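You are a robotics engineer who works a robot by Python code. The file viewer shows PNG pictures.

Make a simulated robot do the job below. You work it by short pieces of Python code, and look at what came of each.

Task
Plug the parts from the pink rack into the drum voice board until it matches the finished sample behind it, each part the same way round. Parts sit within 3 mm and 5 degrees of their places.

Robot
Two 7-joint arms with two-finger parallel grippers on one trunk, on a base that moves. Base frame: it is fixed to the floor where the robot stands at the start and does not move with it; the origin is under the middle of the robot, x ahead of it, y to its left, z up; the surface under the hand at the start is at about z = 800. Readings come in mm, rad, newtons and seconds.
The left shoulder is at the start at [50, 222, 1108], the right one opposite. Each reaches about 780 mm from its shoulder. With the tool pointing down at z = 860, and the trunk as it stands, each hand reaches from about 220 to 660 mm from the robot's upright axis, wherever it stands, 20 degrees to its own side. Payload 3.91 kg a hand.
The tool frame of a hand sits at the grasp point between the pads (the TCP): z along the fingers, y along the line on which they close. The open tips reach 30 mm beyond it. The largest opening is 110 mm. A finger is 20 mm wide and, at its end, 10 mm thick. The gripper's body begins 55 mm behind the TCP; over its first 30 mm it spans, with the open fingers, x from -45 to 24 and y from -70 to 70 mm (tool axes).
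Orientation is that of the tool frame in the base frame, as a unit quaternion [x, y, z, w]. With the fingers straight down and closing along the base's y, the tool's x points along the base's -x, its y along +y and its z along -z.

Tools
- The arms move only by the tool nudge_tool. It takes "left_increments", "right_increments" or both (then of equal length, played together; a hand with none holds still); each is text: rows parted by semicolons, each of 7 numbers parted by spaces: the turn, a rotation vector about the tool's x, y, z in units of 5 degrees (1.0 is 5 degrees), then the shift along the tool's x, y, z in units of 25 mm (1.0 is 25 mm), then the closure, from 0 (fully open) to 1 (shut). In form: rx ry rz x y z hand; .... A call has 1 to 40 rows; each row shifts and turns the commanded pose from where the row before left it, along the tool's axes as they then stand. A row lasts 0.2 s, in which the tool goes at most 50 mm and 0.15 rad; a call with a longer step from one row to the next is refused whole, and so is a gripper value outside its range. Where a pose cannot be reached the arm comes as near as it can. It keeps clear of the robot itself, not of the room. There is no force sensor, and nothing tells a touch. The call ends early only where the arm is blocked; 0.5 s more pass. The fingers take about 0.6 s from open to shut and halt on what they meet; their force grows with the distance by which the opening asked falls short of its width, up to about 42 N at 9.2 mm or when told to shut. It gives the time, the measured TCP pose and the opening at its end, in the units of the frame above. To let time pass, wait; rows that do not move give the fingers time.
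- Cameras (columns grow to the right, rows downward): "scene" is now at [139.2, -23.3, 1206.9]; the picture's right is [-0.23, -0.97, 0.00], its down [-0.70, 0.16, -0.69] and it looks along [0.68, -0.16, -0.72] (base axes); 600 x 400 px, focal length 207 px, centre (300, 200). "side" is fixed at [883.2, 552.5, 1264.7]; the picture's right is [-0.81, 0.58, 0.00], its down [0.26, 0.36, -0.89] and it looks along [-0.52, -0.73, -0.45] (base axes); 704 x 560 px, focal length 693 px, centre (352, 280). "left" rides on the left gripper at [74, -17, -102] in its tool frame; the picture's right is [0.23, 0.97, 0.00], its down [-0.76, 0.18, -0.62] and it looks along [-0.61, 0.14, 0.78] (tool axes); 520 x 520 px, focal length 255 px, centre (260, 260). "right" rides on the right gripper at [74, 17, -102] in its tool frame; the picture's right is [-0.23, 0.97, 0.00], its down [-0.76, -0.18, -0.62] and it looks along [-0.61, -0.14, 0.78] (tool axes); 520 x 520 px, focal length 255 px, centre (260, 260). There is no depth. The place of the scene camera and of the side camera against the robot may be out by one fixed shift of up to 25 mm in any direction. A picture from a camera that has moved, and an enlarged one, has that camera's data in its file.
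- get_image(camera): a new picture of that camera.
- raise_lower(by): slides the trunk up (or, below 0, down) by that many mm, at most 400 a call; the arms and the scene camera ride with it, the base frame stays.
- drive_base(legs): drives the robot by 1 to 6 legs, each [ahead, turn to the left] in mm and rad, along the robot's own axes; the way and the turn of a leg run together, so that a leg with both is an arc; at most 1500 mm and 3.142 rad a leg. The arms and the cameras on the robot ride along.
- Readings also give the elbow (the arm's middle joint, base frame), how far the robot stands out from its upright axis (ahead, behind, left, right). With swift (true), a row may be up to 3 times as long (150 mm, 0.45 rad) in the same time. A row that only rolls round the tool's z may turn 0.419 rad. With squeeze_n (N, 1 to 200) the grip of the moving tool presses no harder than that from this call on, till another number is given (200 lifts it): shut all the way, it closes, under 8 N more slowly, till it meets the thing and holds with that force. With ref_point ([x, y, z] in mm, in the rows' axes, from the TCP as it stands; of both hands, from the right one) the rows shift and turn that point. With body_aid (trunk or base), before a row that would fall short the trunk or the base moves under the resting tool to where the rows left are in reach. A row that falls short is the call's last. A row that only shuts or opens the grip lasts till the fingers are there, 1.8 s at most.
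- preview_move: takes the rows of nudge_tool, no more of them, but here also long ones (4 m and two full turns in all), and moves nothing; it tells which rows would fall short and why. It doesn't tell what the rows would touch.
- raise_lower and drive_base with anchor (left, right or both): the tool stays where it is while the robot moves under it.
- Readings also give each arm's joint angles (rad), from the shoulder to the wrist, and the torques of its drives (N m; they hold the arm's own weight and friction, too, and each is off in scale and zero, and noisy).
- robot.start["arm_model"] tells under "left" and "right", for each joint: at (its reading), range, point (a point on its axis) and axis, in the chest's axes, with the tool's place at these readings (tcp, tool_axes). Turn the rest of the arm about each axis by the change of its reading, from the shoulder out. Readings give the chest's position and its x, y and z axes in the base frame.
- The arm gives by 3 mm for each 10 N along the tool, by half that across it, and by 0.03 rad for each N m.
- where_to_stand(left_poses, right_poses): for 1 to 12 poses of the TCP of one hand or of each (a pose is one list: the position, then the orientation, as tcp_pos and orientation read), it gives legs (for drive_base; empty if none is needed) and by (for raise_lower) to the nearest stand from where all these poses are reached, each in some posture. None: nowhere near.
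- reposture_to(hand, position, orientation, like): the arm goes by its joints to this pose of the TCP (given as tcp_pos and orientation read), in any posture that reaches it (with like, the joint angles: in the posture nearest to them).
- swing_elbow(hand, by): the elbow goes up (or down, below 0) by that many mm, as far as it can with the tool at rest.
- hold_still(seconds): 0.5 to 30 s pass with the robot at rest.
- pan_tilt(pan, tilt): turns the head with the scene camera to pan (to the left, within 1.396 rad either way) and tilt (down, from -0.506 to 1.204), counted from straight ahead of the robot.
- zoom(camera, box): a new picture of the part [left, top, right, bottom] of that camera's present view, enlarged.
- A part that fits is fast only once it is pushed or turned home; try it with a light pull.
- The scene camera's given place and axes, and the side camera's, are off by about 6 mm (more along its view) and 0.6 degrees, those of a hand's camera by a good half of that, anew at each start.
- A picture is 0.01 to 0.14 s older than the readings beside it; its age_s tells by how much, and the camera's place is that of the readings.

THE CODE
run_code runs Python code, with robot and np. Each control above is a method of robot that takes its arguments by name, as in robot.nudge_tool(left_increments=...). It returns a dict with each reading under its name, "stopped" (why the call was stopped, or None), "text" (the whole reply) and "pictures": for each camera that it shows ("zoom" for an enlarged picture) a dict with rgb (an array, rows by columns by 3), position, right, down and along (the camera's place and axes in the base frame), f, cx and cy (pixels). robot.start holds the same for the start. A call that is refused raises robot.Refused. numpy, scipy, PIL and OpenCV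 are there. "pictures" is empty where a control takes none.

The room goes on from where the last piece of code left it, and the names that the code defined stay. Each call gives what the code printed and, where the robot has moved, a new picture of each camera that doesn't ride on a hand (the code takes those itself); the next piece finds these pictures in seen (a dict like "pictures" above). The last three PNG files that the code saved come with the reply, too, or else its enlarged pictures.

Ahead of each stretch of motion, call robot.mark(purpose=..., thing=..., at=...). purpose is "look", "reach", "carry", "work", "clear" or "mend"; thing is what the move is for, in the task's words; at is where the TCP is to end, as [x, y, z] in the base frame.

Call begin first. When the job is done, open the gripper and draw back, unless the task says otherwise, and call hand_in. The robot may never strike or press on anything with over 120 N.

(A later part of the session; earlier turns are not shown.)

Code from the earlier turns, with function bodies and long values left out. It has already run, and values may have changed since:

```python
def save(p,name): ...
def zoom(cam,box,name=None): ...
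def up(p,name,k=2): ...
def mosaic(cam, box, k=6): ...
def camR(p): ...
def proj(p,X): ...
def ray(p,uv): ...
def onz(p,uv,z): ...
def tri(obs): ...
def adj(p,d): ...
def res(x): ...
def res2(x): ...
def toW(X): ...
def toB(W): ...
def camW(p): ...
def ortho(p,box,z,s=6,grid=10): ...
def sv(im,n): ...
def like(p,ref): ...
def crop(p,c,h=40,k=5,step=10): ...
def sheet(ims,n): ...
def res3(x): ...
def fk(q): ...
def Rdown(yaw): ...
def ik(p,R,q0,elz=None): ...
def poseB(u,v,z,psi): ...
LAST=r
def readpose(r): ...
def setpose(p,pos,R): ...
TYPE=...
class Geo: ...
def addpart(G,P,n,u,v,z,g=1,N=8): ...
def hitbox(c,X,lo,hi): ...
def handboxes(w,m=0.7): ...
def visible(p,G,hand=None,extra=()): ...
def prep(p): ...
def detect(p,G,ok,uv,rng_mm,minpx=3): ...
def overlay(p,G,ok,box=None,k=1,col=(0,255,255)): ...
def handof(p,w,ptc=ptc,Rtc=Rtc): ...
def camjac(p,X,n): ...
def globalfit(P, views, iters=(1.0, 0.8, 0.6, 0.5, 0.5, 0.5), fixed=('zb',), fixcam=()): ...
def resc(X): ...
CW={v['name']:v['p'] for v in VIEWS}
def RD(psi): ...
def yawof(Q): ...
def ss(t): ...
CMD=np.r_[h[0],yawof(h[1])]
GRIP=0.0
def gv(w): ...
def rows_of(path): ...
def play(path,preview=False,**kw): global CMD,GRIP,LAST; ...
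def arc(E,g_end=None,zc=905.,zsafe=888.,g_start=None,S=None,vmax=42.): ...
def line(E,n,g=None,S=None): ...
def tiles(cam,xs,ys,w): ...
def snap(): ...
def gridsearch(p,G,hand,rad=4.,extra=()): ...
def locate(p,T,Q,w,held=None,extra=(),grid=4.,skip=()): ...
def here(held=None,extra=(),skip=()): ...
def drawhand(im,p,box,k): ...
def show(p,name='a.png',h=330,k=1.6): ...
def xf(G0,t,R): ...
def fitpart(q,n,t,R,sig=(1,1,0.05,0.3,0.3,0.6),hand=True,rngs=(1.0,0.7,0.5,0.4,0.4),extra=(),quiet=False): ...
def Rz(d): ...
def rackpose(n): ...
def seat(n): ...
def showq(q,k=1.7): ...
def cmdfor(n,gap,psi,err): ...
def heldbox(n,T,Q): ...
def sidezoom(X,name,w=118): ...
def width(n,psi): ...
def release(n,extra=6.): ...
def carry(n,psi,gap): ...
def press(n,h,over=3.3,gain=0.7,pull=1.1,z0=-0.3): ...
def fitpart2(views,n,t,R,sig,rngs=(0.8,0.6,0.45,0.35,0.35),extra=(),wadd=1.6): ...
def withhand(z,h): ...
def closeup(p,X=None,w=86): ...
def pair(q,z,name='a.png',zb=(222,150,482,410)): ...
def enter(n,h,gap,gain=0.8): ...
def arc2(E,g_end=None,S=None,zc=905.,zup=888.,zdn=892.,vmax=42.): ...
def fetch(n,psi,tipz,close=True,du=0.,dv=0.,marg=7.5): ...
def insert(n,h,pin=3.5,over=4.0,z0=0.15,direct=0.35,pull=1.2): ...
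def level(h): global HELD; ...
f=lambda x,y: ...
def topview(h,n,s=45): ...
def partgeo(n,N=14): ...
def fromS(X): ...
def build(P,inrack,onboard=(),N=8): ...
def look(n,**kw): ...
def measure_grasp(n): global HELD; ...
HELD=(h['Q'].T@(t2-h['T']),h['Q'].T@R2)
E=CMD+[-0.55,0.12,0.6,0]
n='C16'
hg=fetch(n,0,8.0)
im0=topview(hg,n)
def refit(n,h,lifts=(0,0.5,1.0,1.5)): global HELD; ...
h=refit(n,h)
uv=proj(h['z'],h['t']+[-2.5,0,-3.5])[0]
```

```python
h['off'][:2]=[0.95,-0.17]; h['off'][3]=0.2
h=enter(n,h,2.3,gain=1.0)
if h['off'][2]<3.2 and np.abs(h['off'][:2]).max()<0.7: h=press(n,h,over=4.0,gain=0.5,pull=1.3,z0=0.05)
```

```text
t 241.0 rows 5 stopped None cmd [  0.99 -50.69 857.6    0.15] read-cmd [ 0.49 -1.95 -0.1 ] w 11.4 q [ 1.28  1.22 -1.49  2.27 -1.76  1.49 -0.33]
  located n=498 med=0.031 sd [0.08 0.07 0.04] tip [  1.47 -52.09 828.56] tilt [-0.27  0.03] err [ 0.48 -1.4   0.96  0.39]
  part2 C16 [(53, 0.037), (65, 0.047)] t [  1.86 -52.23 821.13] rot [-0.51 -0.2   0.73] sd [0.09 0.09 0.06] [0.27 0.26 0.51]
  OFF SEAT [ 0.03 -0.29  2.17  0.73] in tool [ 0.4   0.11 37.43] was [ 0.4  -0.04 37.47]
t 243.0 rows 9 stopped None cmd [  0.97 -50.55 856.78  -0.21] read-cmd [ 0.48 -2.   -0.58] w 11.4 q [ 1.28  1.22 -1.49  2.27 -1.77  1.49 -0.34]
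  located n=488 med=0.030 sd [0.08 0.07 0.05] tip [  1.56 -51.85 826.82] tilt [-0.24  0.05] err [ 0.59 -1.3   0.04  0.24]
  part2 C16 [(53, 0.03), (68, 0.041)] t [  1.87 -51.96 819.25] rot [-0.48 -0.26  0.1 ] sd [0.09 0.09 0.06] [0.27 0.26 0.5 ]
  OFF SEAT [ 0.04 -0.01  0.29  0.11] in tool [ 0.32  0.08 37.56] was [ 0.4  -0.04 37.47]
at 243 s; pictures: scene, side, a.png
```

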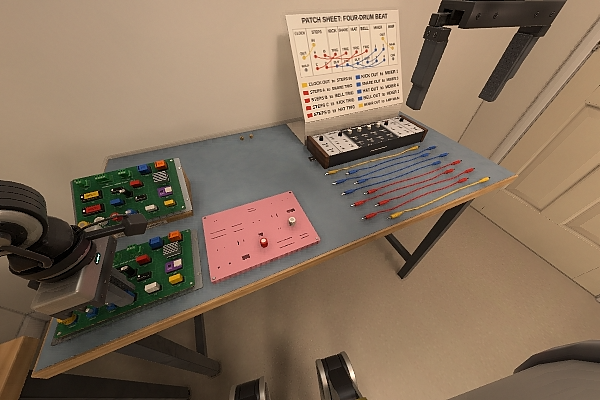

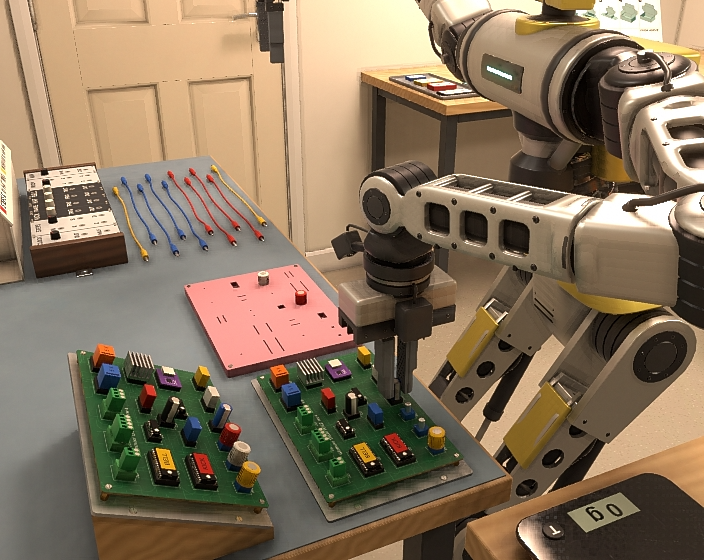

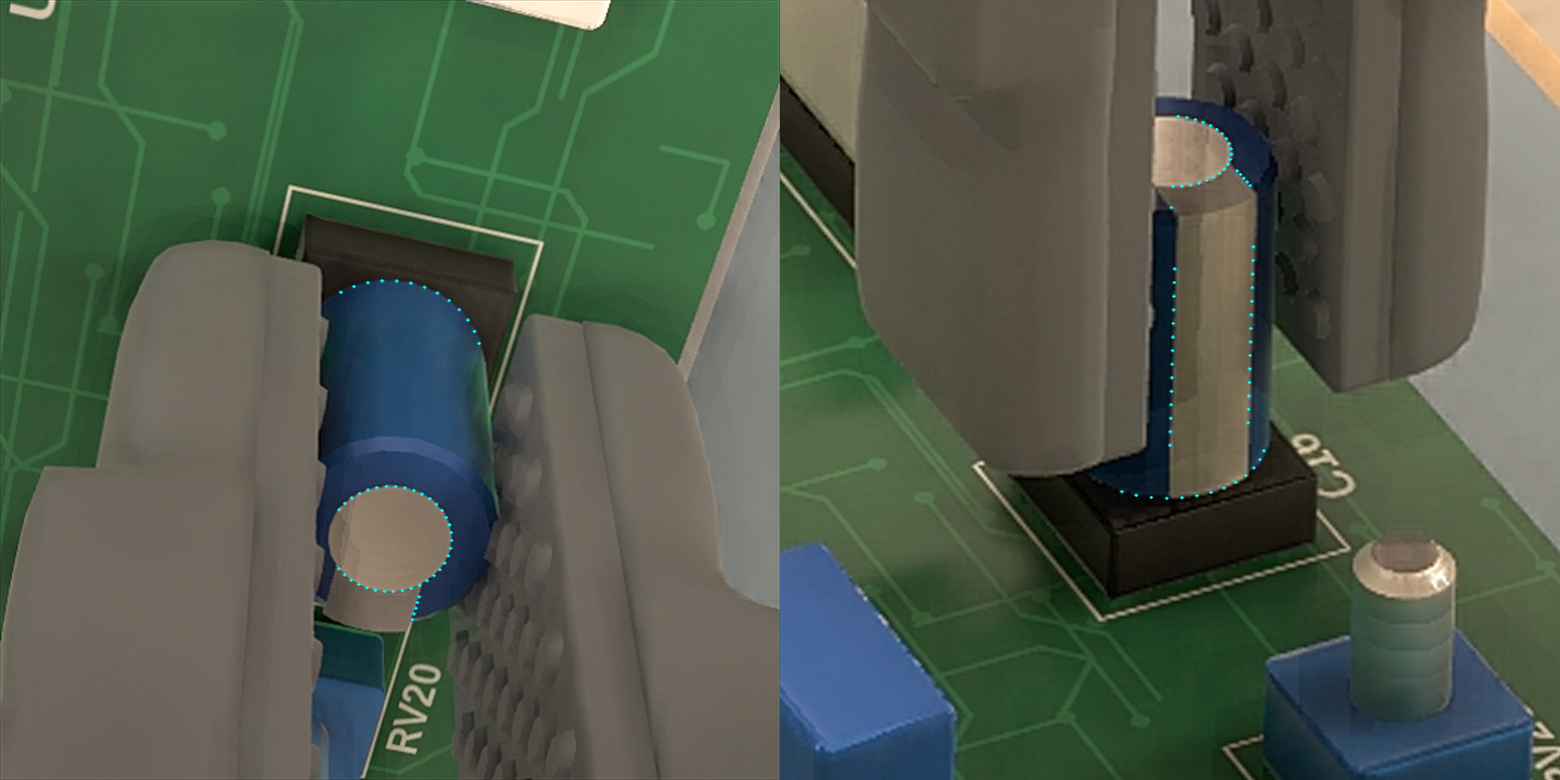

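```python
release('C16')
n='RV20'; ERR0=np.array([0.4,-0.8,0.8,0])
hg=fetch(n,0,6.0,marg=9); level(hg)
assert abs(LAST['left_width']-14.9)<1.2
hg['z']=withhand(sidezoom(rackpose(n)[0]+[0,0,3],None),hg); hg=refit(n,hg); level(hg); print(hg['t']-rackpose(n)[0])
ERR0=np.array([0.45,-1.3,0.9,0])
h=carry(n,0,11.0)
```

```text
t 243.8 rows 1 stopped None cmd [  0.97 -50.55 856.78  -0.21] read-cmd [ 0.57 -1.46  1.42] w 18.5 q [ 1.28  1.22 -1.48  2.27 -1.77  1.49 -0.34]
t 248.1 rows 20 stopped None cmd [255.12 -37.77 847.62   0.  ] read-cmd [ 1.15 -2.03 -0.52] w 14.7 q [ 1.36  0.3  -1.56  1.77 -1.78  1.56  0.07]
  located n=301 med=0.030 sd [0.04 0.05 0.03] tip [255.37 -39.35 818.18] tilt [-0.15  0.04] err [ 0.24 -1.58  0.57  0.06]
  part2 RV20 [(55, 0.024), (49, 0.07)] t [255.66 -39.36 812.45] rot [ 0.03 -0.01 -0.  ] sd [0.09 0.09 0.03] [0.3  0.31 0.6 ]
  moved in rack [ 0.13 -0.79  0.04]
  in tool [ 0.29 -0.01 35.73]
  part2 RV20 [(55, 0.007), (48, 0.031)] t [255.67 -39.35 812.53] rot [ 0.01 -0.05 -0.  ] sd [0.08 0.08 0.05] [0.25 0.25 0.5 ]
  part2 RV20 [(55, 0.004), (48, 0.029)] t [255.68 -39.33 812.54] rot [ 0.05 -0.07 -0.  ] sd [0.08 0.08 0.05] [0.25 0.25 0.5 ]
  part2 RV20 [(55, 0.036), (19, 0.132)] t [256.13 -39.22 813.41] rot [-0.01  0.05 -0.  ] sd [0.09 0.08 0.1 ] [0.26 0.27 0.5 ]
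  part2 RV20 [(55, 0.039), (19, 0.102)] t [256.15 -39.19 813.45] rot [ 0.03  0.05 -0.  ] sd [0.09 0.08 0.1 ] [0.26 0.27 0.5 ]
  part2 RV20 [(55, 0.006), (48, 0.03)] t [255.68 -39.34 812.54] rot [ 0.03 -0.08  0.  ] sd [0.08 0.08 0.05] [0.25 0.25 0.5 ]
  refit: inliers 47 in tool [ 0.32 -0.02 35.65] was [ 0.29 -0.01 35.73]
[ 0.16 -0.77  0.12]
t 252.6 rows 21 stopped None cmd [-28.89 -50.68 866.71   0.  ] read-cmd [-0.01 -1.88  0.09] w 14.7 q [ 1.29  1.33 -1.47  2.28 -1.73  1.49 -0.44]
  located n=531 med=0.037 sd [0.08 0.08 0.05] tip [-27.75 -52.53 836.95] tilt [-0.17  0.03] err [ 1.14 -1.86  0.24  0.08]
  part2 RV20 [(55, 0.017), (35, 0.03)] t [-27.35 -52.51 831.4 ] rot [-0.03 -0.05  0.02] sd [0.08 0.09 0.06] [0.32 0.3  0.6 ]
  OFF SEAT [ 0.77 -0.56 10.44  0.02] in tool [ 0.4  -0.04 35.55] was [ 0.32 -0.02 35.65]
at 253 s; pictures: scene, side, b.png, a.png
```

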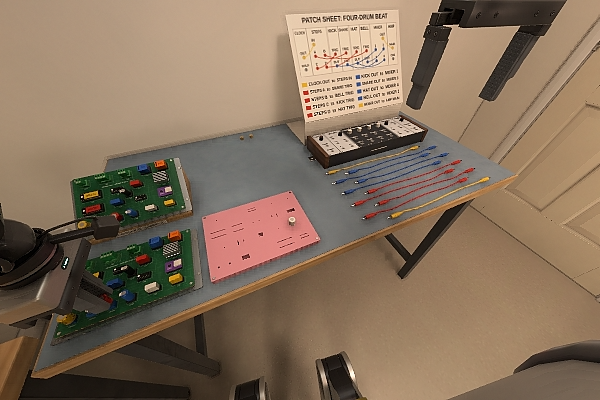

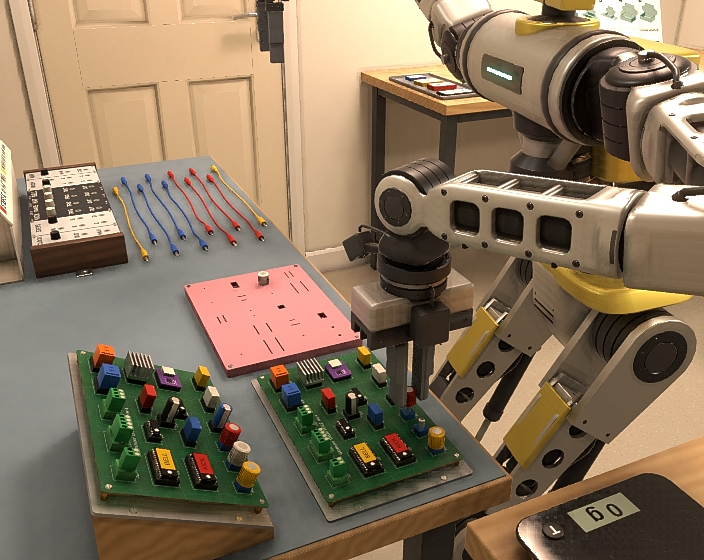

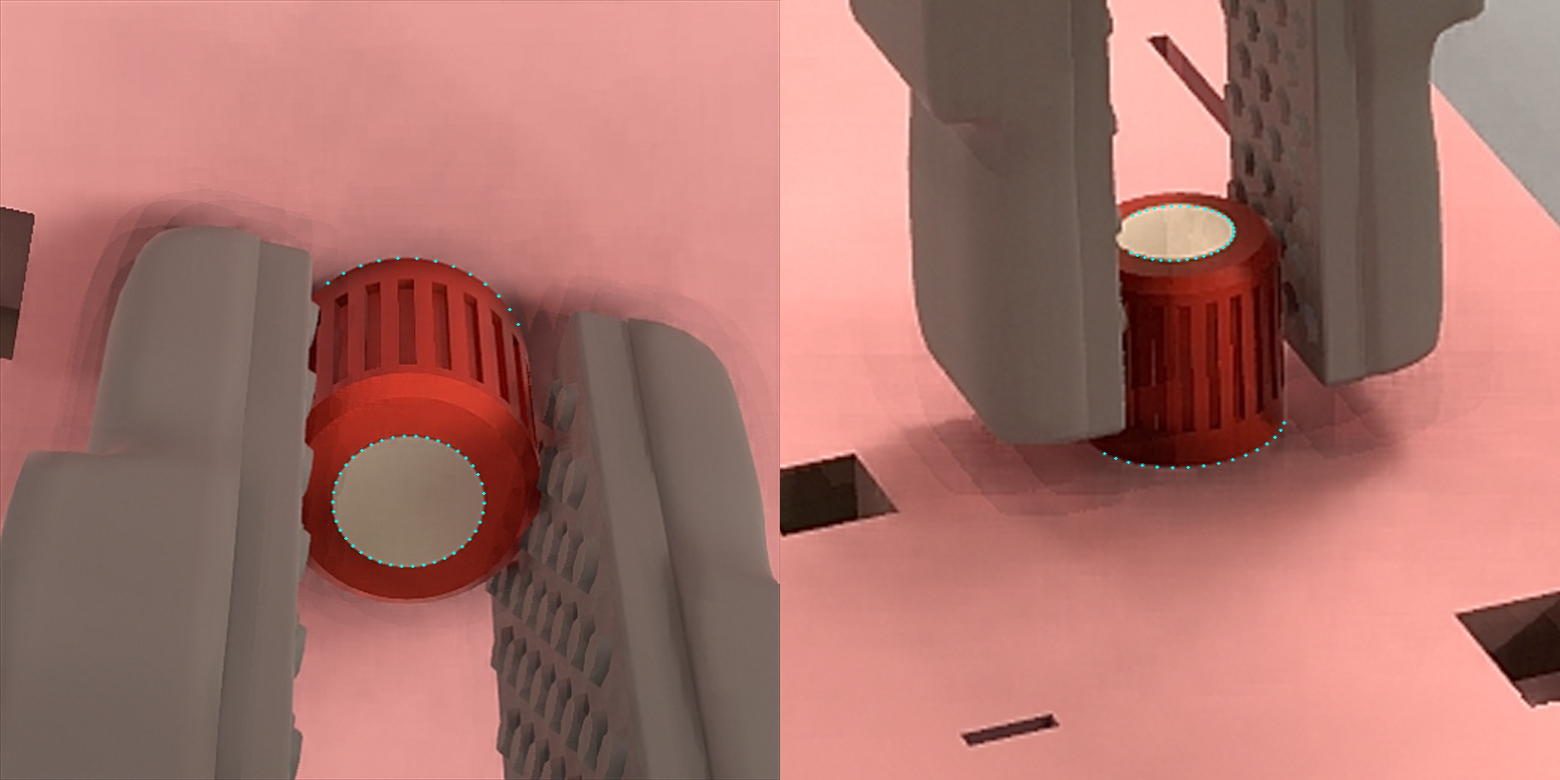

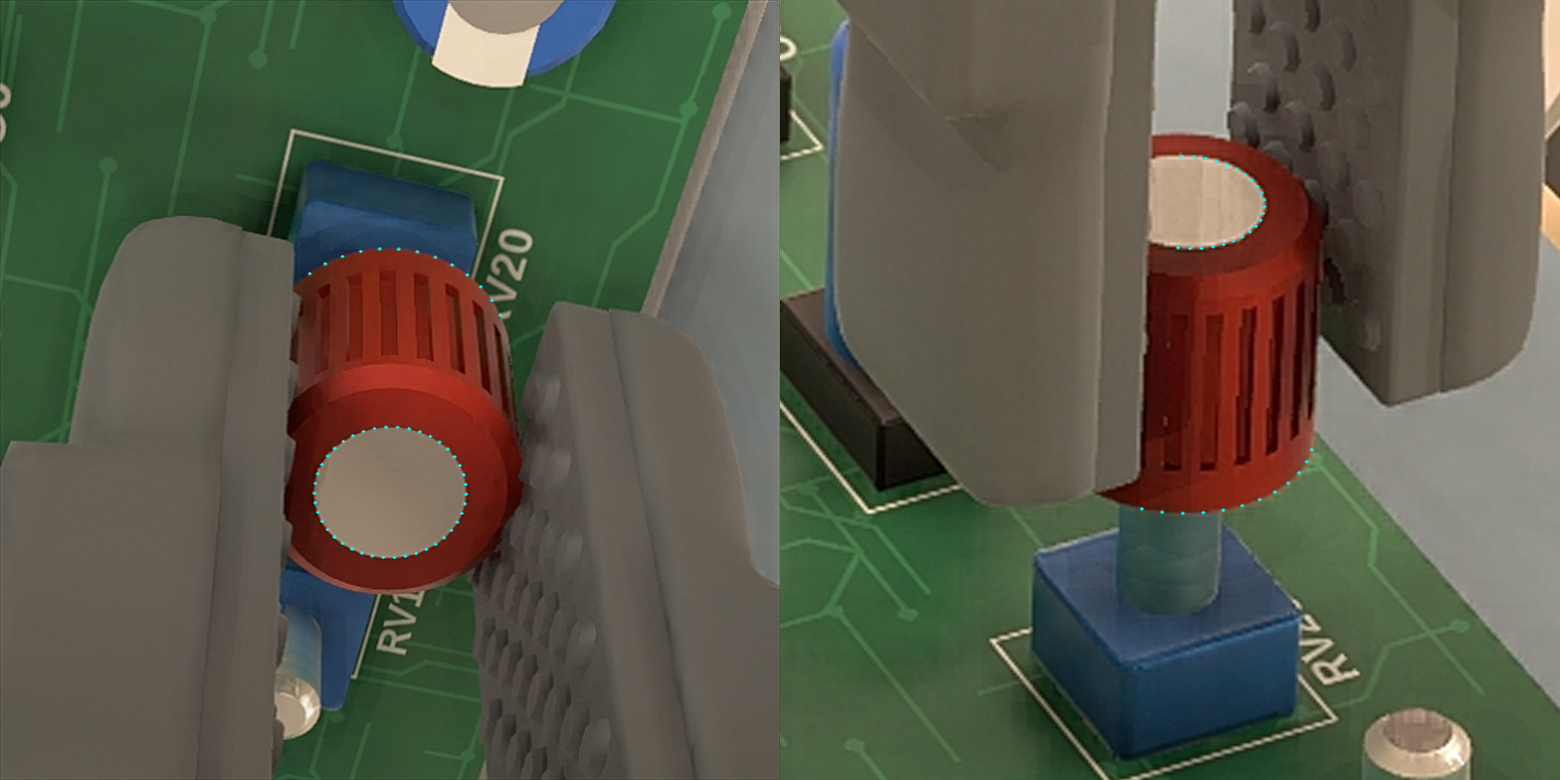

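```python
h=insert(n,h,pin=8.7,over=4.2,z0=0.15,direct=0.1,pull=1.3)
```

```text
t 253.5 rows 3 stopped None cmd [-29.32 -50.37 863.47   0.  ] read-cmd [ 1.71 -2.02 -0.37] w 14.7 q [ 1.28  1.33 -1.48  2.27 -1.74  1.48 -0.44]
  located n=535 med=0.036 sd [0.08 0.08 0.05] tip [-28.72 -52.04 833.21] tilt [-0.2  -0.02] err [ 0.59 -1.67 -0.26  0.06]
  part2 RV20 [(55, 0.019), (34, 0.242)] t [-28.29 -52.01 827.71] rot [-0.06 -0.06  0.01] sd [0.09 0.09 0.08] [0.33 0.31 0.6 ]
  OFF SEAT [-0.16 -0.06  6.74  0.01] in tool [ 0.43 -0.05 35.5 ] was [ 0.32 -0.02 35.65]
t 256.1 rows 12 stopped None cmd [-29.24 -50.34 858.18   0.  ] read-cmd [ 0.34 -2.73 -1.38] w 14.7 q [ 1.27  1.33 -1.48  2.27 -1.76  1.46 -0.45]
  located n=519 med=0.035 sd [0.08 0.07 0.05] tip [-28.54 -51.89 826.73] tilt [-0.17 -0.19] err [ 0.7  -1.55 -1.45 -0.01]
  part2 RV20 [(55, 0.015), (35, 0.047)] t [-28.19 -51.89 821.13] rot [-0.04 -0.22 -0.06] sd [0.08 0.09 0.06] [0.32 0.3  0.6 ]
  OFF SEAT [-0.06  0.07  0.16 -0.06] in tool [ 0.33 -0.02 35.6 ] was [ 0.32 -0.02 35.65]
at 256 s; pictures: scene, side, a.png
```

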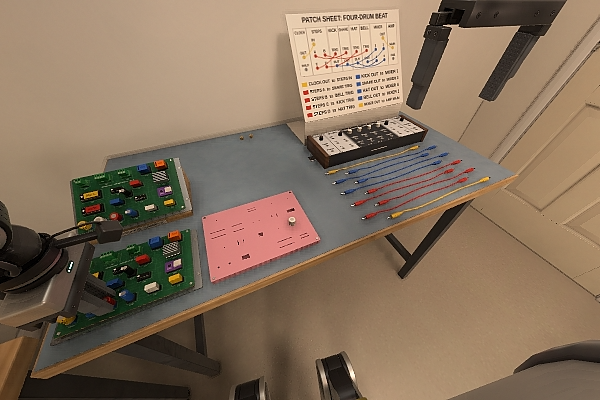

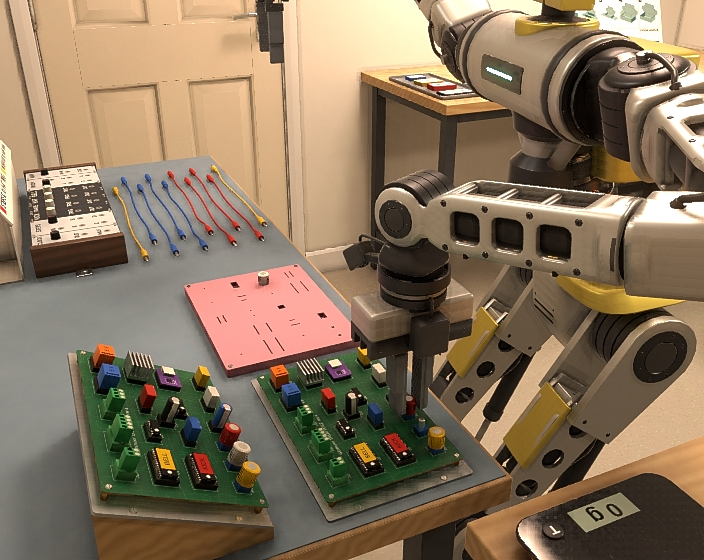

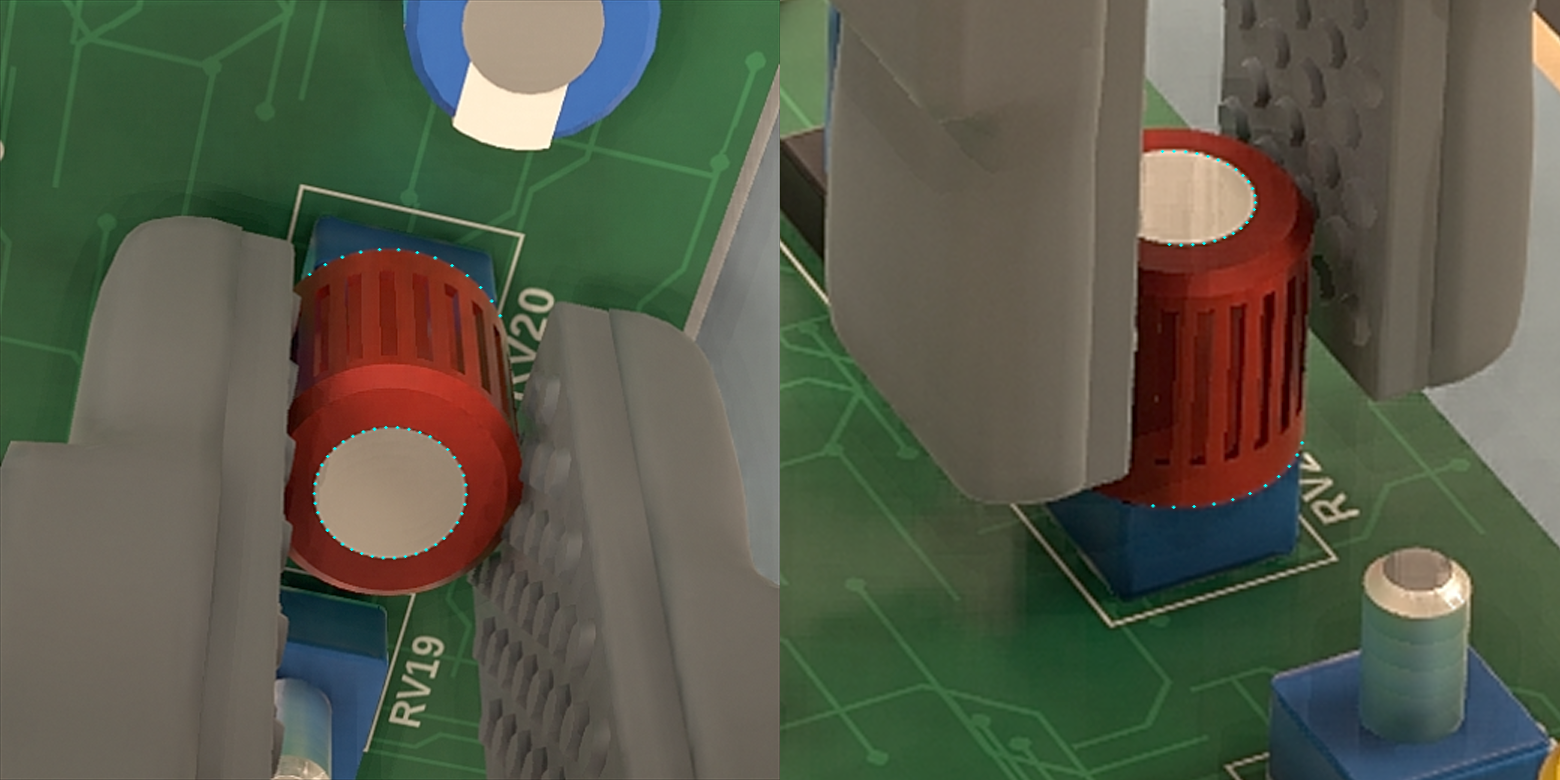

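```python
release('RV20')
n='RV19'; ERR0=np.array([0.45,-1.0,0.6,0])
hg=fetch(n,0,6.0,marg=9); level(hg)
assert abs(LAST['left_width']-14.9)<1.2
hg['z']=withhand(sidezoom(rackpose(n)[0]+[0,0,3],None),hg); hg=refit(n,hg); level(hg); print(hg['t']-rackpose(n)[0])
ERR0=np.array([0.65,-1.55,0.4,0])
h=carry(n,0,11.0)
```

```text
t 256.7 rows 1 stopped None cmd [-29.24 -50.34 858.18   0.  ] read-cmd [-1.14 -3.45  0.92] w 21.7 q [ 1.27  1.33 -1.48  2.27 -1.75  1.46 -0.45]
t 261.8 rows 24 stopped None cmd [332.98  -8.71 847.82   0.  ] read-cmd [ 1.61 -0.85 -0.32] w 14.8 q [ 1.4   0.03 -1.56  1.38 -1.74  1.54 -0.04]
  located n=194 med=0.028 sd [0.11 0.13 0.04] tip [334.07  -8.85 818.66] tilt [-0.04 -0.14] err [ 1.09 -0.15  0.84 -0.02]
  part2 RV19 [(43, 0.047), (53, 0.346)] t [333.22  -8.86 812.44] rot [0.08 0.03 0.  ] sd [0.11 0.09 0.04] [0.32 0.34 0.6 ]
  moved in rack [-0.22  0.85  0.03]
  in tool [-0.87  0.   36.21]
  part2 RV19 [(42, 0.044), (53, 0.029)] t [333.3   -8.86 812.81] rot [0.01 0.12 0.  ] sd [0.08 0.08 0.05] [0.25 0.26 0.5 ]
  part2 RV19 [(42, 0.039), (53, 0.027)] t [333.32  -8.84 812.81] rot [0.06 0.09 0.  ] sd [0.09 0.08 0.06] [0.25 0.26 0.5 ]
  part2 RV19 [(41, 0.024), (23, 0.157)] t [333.77  -8.71 813.58] rot [0.02 0.07 0.  ] sd [0.1  0.09 0.1 ] [0.26 0.28 0.5 ]
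  part2 RV19 [(41, 0.03), (20, 0.113)] t [333.81  -8.68 813.64] rot [0.07 0.06 0.  ] sd [0.1  0.09 0.1 ] [0.26 0.28 0.5 ]
  part2 RV19 [(42, 0.041), (53, 0.021)] t [333.28  -8.86 812.81] rot [0.02 0.21 0.  ] sd [0.08 0.08 0.05] [0.25 0.26 0.5 ]
  refit: inliers 53 in tool [-0.8   0.   35.85] was [-0.87  0.   36.21]
[-0.15  0.85  0.39]
t 266.9 rows 25 stopped None cmd [-56.97 -50.41 867.41   0.  ] read-cmd [-0.91 -4.32  0.49] w 14.8 q [ 1.29  1.43 -1.45  2.27 -1.7   1.47 -0.55]
  located n=468 med=0.030 sd [0.09 0.09 0.06] tip [-57.55 -52.56 837.85] tilt [-0.08 -0.17] err [-0.57 -2.15  0.44  0.02]
  part2 RV19 [(52, 0.042), (37, 0.109)] t [-58.19 -52.54 832.16] rot [0.   0.1  0.04] sd [0.09 0.09 0.06] [0.33 0.31 0.6 ]
  OFF SEAT [-1.06 -0.58 11.2   0.04] in tool [-0.65 -0.02 35.69] was [-0.8   0.   35.85]
at 267 s; pictures: scene, side, b.png, a.png
```

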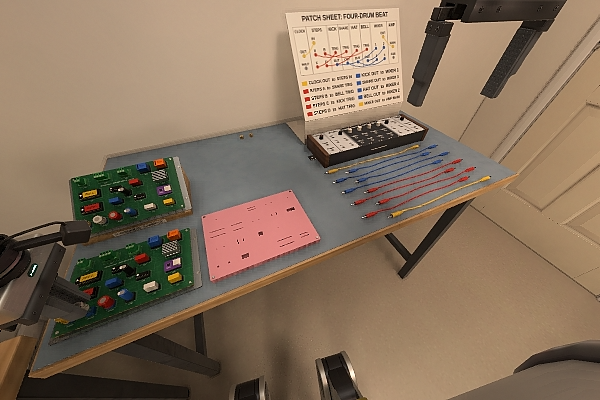

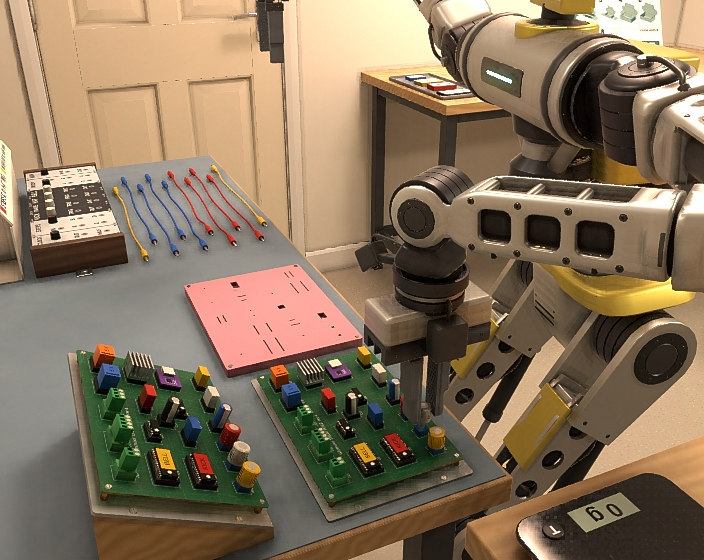

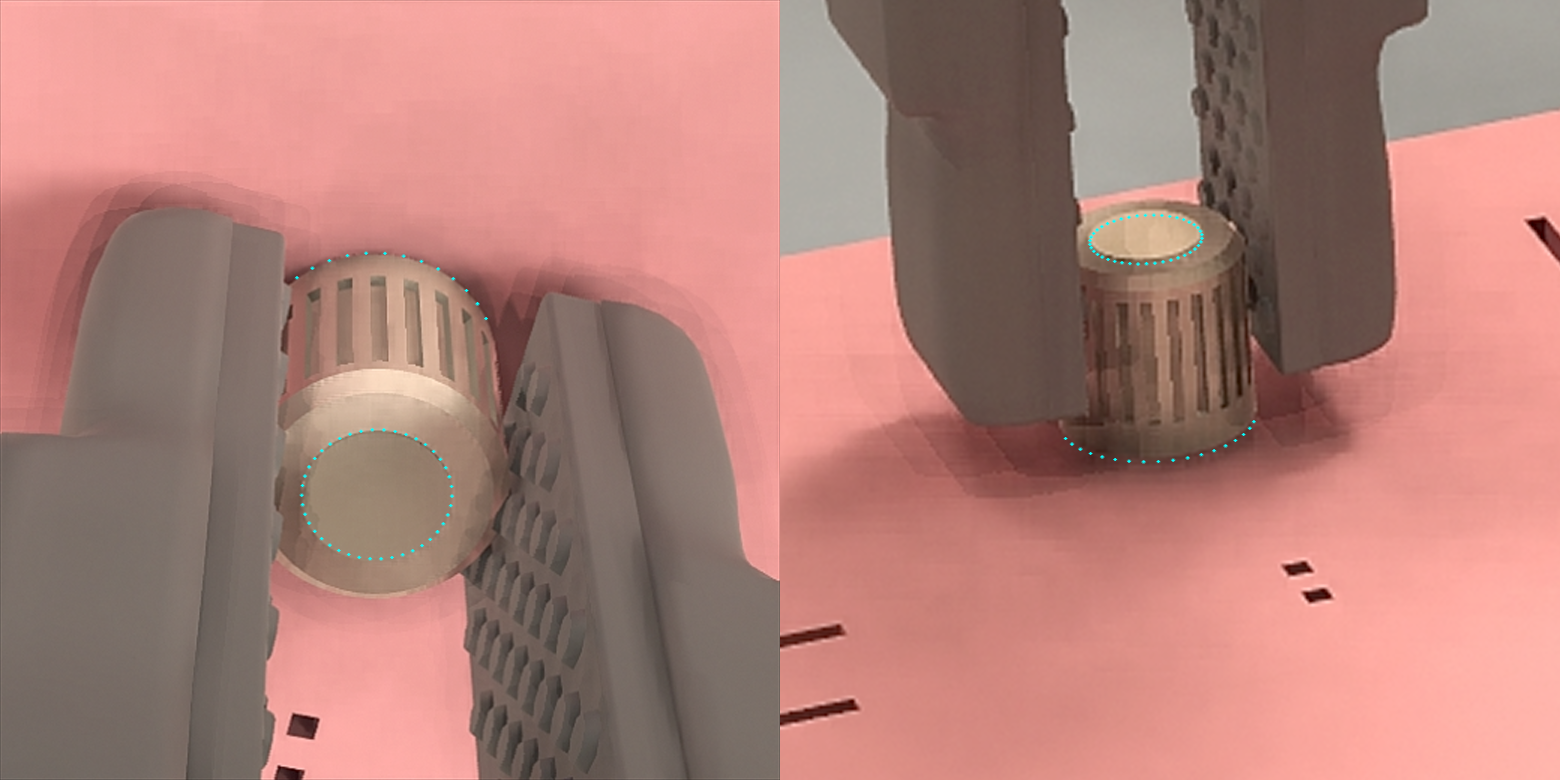

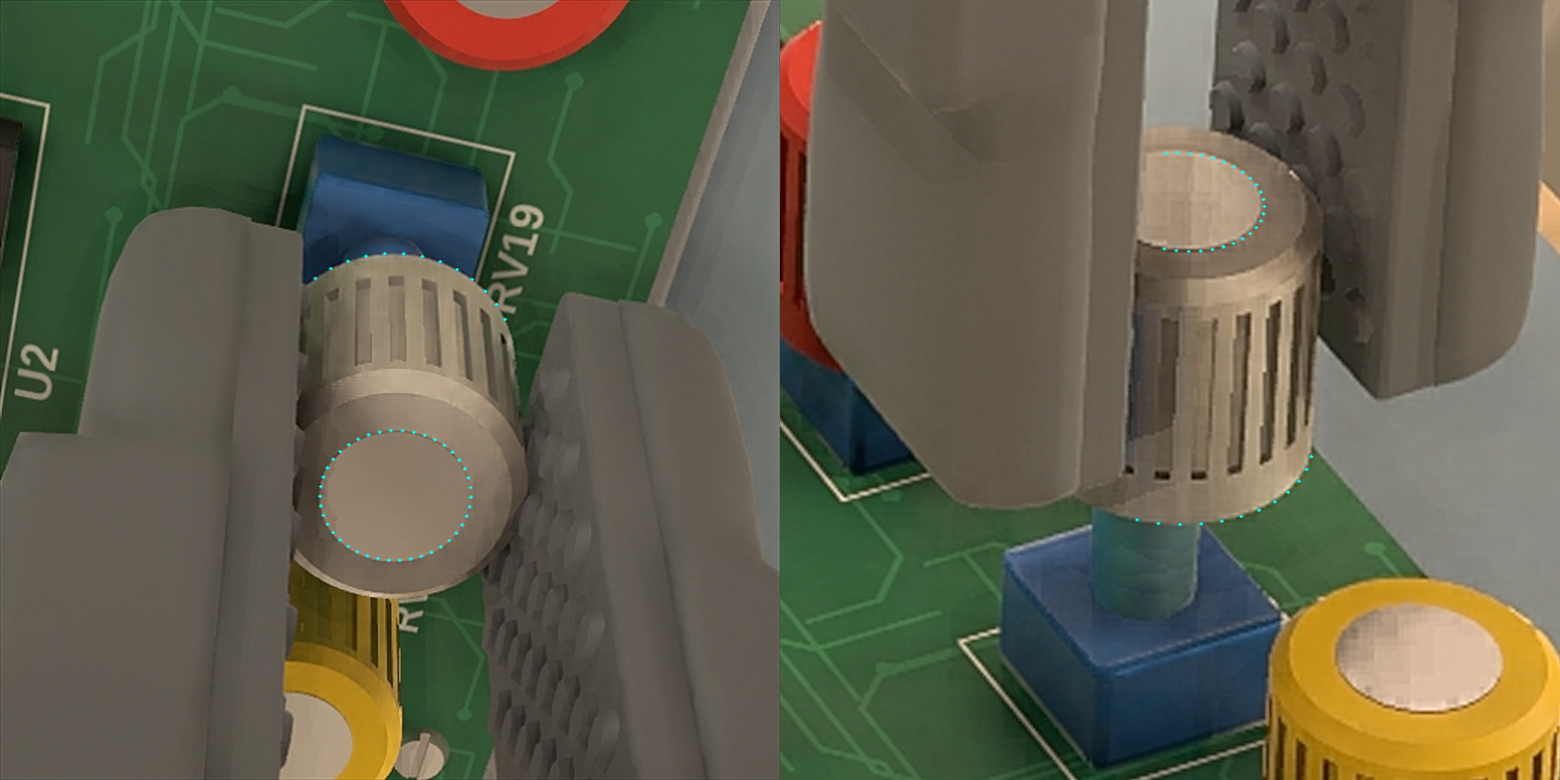

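```python
h=insert(n,h,pin=8.7,over=4.2,z0=0.15,direct=0.1,pull=1.3)
```

```text
t 267.9 rows 4 stopped None cmd [-56.39 -50.09 863.41   0.  ] read-cmd [ 0.38 -3.83 -0.31] w 14.8 q [ 1.28  1.43 -1.46  2.27 -1.72  1.46 -0.55]
  located n=469 med=0.031 sd [0.09 0.09 0.06] tip [-56.56 -52.12 833.82] tilt [-0.01 -0.13] err [-0.17 -2.03  0.41 -0.01]
  part2 RV19 [(52, 0.041), (37, 0.105)] t [-57.21 -52.13 828.14] rot [0.05 0.17 0.02] sd [0.08 0.09 0.06] [0.32 0.31 0.6 ]
  OFF SEAT [-0.09 -0.17  7.18  0.02] in tool [-0.66  0.01 35.68] was [-0.8   0.   35.85]
t 270.5 rows 12 stopped None cmd [-56.35 -50.01 857.68   0.  ] read-cmd [-1.19 -3.01 -1.98] w 14.8 q [ 1.26  1.42 -1.46  2.26 -1.74  1.45 -0.54]
  located n=453 med=0.029 sd [0.08 0.09 0.06] tip [-56.44 -51.86 826.78] tilt [-0.04 -0.05] err [-0.1  -1.85 -0.9   0.01]
  part2 RV19 [(53, 0.04), (31, 0.055)] t [-57.15 -51.87 821.03] rot [0.03 0.24 0.04] sd [0.09 0.1  0.06] [0.33 0.31 0.6 ]
  OFF SEAT [-0.03  0.09  0.07  0.04] in tool [-0.71  0.01 35.74] was [-0.8   0.   35.85]
at 271 s; pictures: scene, side, a.png
```

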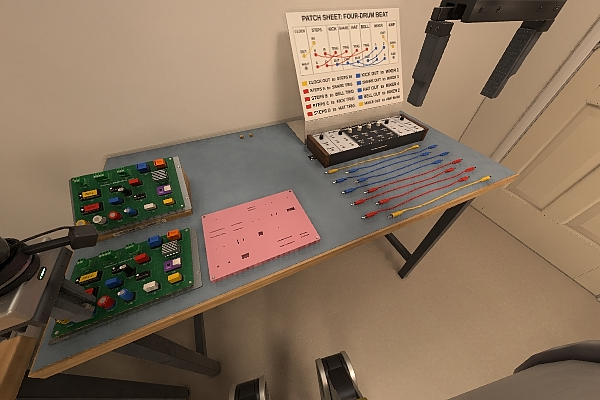

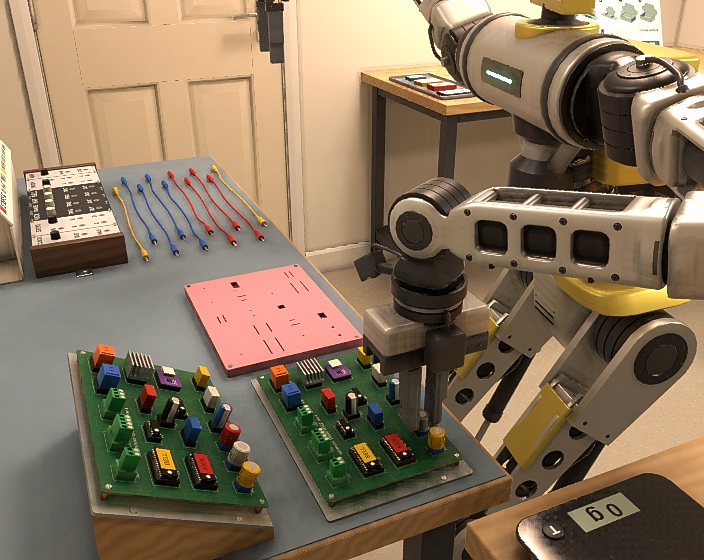

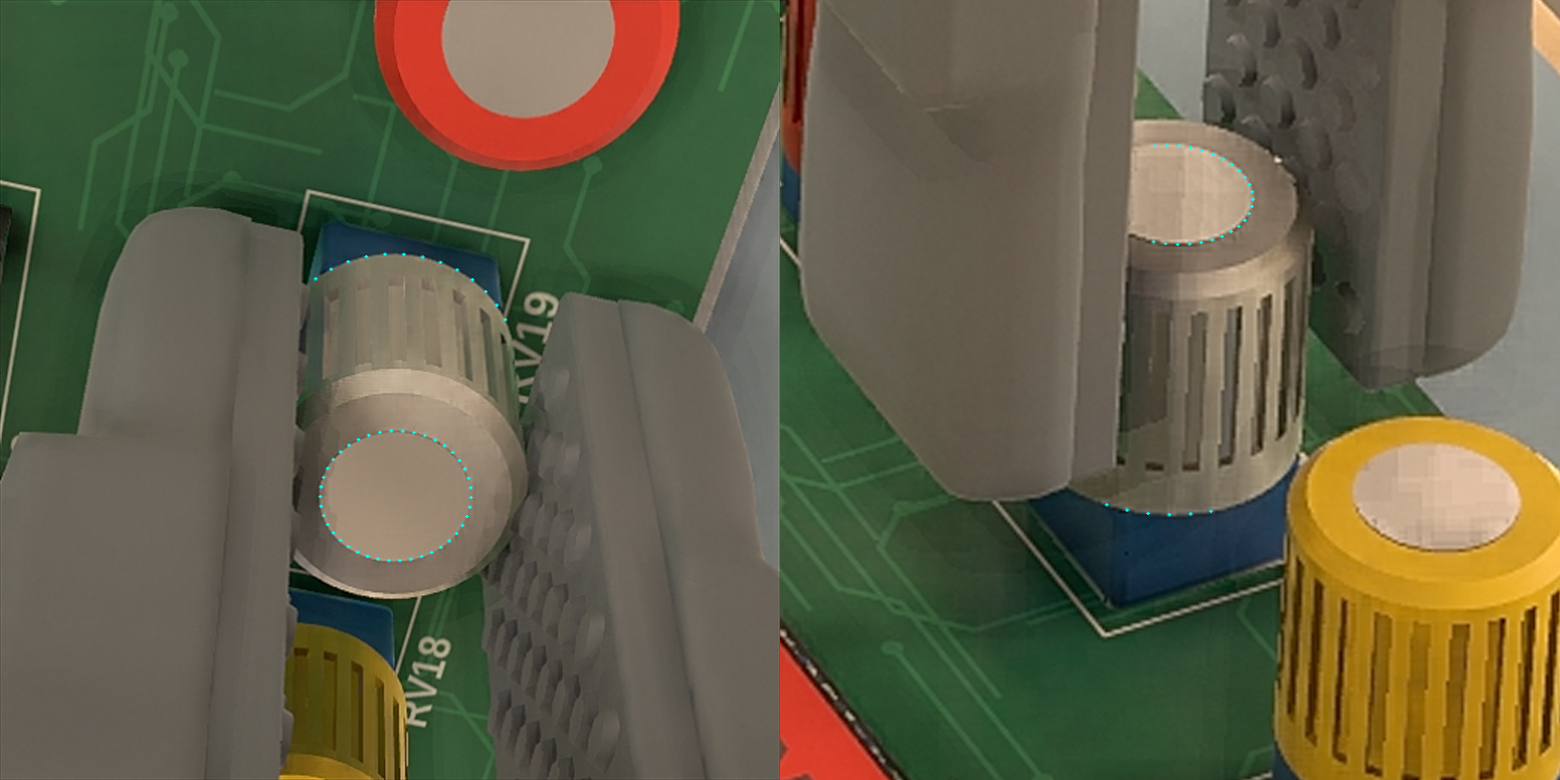

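```python
release('RV19')
S=CMD.copy(); E=np.array([-45.,-20.,1000.,0.]); robot.mark(purpose='clear',thing='finished board',at=list(toB(E[:3])))
N=9; path=[]
for t in range(1,N+1):
    zf=ss(t/N); zc=S[2]+(E[2]-S[2])*zf; x=ss((t-3)/(N-3))
    path.append([*(S[:2]+(E[:2]-S[:2])*x),zc,0.,GRIP*(1-ss((t-3)/5))])
print(play(path,preview=True)); play(path)
hf=here()
FDn=like(mosaic('side',[60,335,480,530],k=4),CW['D']); sv(FDn['rgb'][:, :1680],'a.png')
FD6=like(mosaic('side',[245,335,475,520],k=6),CW['D'])
sv(ortho(hf,(-112,-78,112,78),826,s=6,grid=0),'b.png')
for m in TYPE:
    ex=[b for b in hf['G'].boxes if b[6][:2]=='p.' and b[6]!='p.'+m]
    t2,R2=fitpart2([hf,FD6],m,seat(m),np.eye(3),sig=(1,1,1,1.5,1.5,3),extra=ex,rngs=(1.2,.8,.6,.45,.4)); print('   ==>',m,t2-seat(m))
```

```text
t 271.1 rows 1 stopped None cmd [-56.35 -50.01 857.68   0.  ] read-cmd [ 0.32 -2.89  0.22] w 21.5 q [ 1.26  1.42 -1.46  2.27 -1.73  1.45 -0.54]
every row is in reach
t 273.4 rows 9 stopped None cmd [ -45.  -20. 1000.    0.] read-cmd [-0.21 -3.   -0.8 ] w 110.2 q [ 1.53  1.29 -1.22  2.13 -1.41  1.84 -0.54]
  located n=655 med=0.036 sd [0.22 0.18 0.11] tip [-45.46 -21.86 970.11] tilt [-0.03 -0.07] err [-0.46 -1.86  0.11 -0.01]
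  part2 C6 [(89, 0.099), (122, 0.059)] t [-24.08 -15.78 819.17] rot [ 0.24 -0.42 -0.7 ] sd [0.07 0.08 0.07] [0.47 0.35 0.34]
   ==> C6 [0.07 0.15 0.21]
  part2 C7 [(48, 0.068), (125, 0.065)] t [ 19.95  18.2  819.12] rot [0.17 0.08 0.  ] sd [0.14 0.09 0.08] [0.46 0.55 0.38]
   ==> C7 [0.12 0.11 0.16]
  part2 C8 [(93, 0.149), (126, 0.04)] t [ 39.7  -51.74 819.31] rot [0.49 0.14 0.14] sd [0.09 0.07 0.08] [0.38 0.41 0.38]
   ==> C8 [-0.13  0.2   0.36]
  part2 C9 [(126, 0.044)] t [ 80.03 -51.9  819.13] rot [ 0.14  0.06 -0.45] sd [0.74 0.35 0.53] [0.53 0.5  0.39]
   ==> C9 [0.2  0.05 0.17]
  part2 K10 [(77, 0.085), (154, 0.052)] t [ 41.78  52.24 819.09] rot [0.26 0.14 0.06] sd [0.1  0.07 0.06] [0.38 0.36 0.3 ]
   ==> K10 [-0.04  0.14  0.14]
  part2 K11 [(143, 0.033)] t [ 79.75  52.22 819.15] rot [-0.29  0.14 -0.71] sd [0.77 0.24 0.54] [0.42 0.38 0.31]
   ==> K11 [-0.07  0.13  0.21]
  part2 J13 [(144, 0.09), (131, 0.101)] t [-84.05  52.1  821.22] rot [-0.19 -0.61 -0.65] sd [0.13 0.07 0.07] [0.37 0.54 0.41]
   ==> J13 [ 0.12 -0.   -0.07]
  part2 J14 [(162, 0.065), (156, 0.156)] t [-43.2   52.09 821.24] rot [-0.3  -0.16 -0.41] sd [0.07 0.07 0.07] [0.36 0.33 0.28]
   ==> J14 [-0.01 -0.   -0.05]
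  part2 J15 [(131, 0.104), (157, 0.107)] t [ -0.04  52.21 821.5 ] rot [ 0.63 -0.43 -0.33] sd [0.11 0.08 0.06] [0.37 0.46 0.34]
   ==> J15 [0.14 0.12 0.19]
  part2 H12 [(122, 0.044)] t [ 73.64  18.21 819.24] rot [ 0.25 -0.49  0.24] sd [0.75 0.28 0.54] [0.37 0.77 0.37]
   ==> H12 [-0.18  0.11  0.28]
  part2 U1 [(112, 0.02), (102, 0.041)] t [-74.13  18.14 818.87] rot [ 0.04  0.11 -0.01] sd [0.04 0.07 0.05] [0.75 0.2  0.21]
   ==> U1 [0.01 0.06 0.17]
  part2 U2 [(112, 0.014), (101, 0.036)] t [-74.12 -15.85 818.89] rot [0.05 0.07 0.21] sd [0.04 0.07 0.05] [0.72 0.2  0.21]
   ==> U2 [0.02 0.08 0.19]
  part2 U3 [(55, 0.104), (116, 0.048)] t [-24.44  18.14 819.04] rot [ 0.41  0.28 -0.38] sd [0.06 0.1  0.07] [0.99 0.39 0.6 ]
   ==> U3 [-0.25  0.07  0.32]
  part2 U4 [(56, 0.071), (100, 0.06)] t [ 19.77 -15.86 818.84] rot [0.03 0.43 0.41] sd [0.05 0.12 0.07] [1.07 0.4  0.77]
   ==> U4 [-0.03  0.05  0.12]
  part2 M5 [(24, 0.092), (199, 0.026)] t [ 73.88 -15.9  818.87] rot [-0.27  0.02 -0.48] sd [0.07 0.06 0.07] [0.4  0.23 0.28]
   ==> M5 [ 0.04 -0.02  0.11]
  part2 C16 [(62, 0.029), (94, 0.034)] t [  2.02 -51.97 819.15] rot [-0.3  -0.66  0.53] sd [0.14 0.13 0.08] [0.36 0.4  0.77]
   ==> C16 [ 0.19 -0.02  0.19]
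  part2 C17 [(55, 0.022), (90, 0.038)] t [ -2.03   0.99 819.09] rot [-0.36 -0.5  -0.03] sd [0.14 0.13 0.08] [0.34 0.42 0.8 ]
   ==> C17 [ 0.13 -0.08  0.13]
  part2 RV18 [(59, 0.052), (61, 0.041)] t [-86.16 -51.83 821.12] rot [0.09 0.12 0.  ] sd [0.11 0.12 0.07] [0.46 0.44 3.  ]
   ==> RV18 [-0.06  0.11  0.15]
  part2 RV19 [(58, 0.018), (55, 0.055)] t [-57.12 -51.93 820.97] rot [-0.3  -0.33 -0.  ] sd [0.11 0.12 0.08] [0.46 0.45 3.  ]
   ==> RV19 [0.   0.03 0.01]
  part2 RV20 [(57, 0.025), (55, 0.023)] t [-28.2  -51.79 821.13] rot [ 0.2  0.  -0. ] sd [0.11 0.13 0.08] [0.5  0.43 3.  ]
   ==> RV20 [-0.08  0.16  0.16]
at 273 s; pictures: scene, side, a.png, b.png
```

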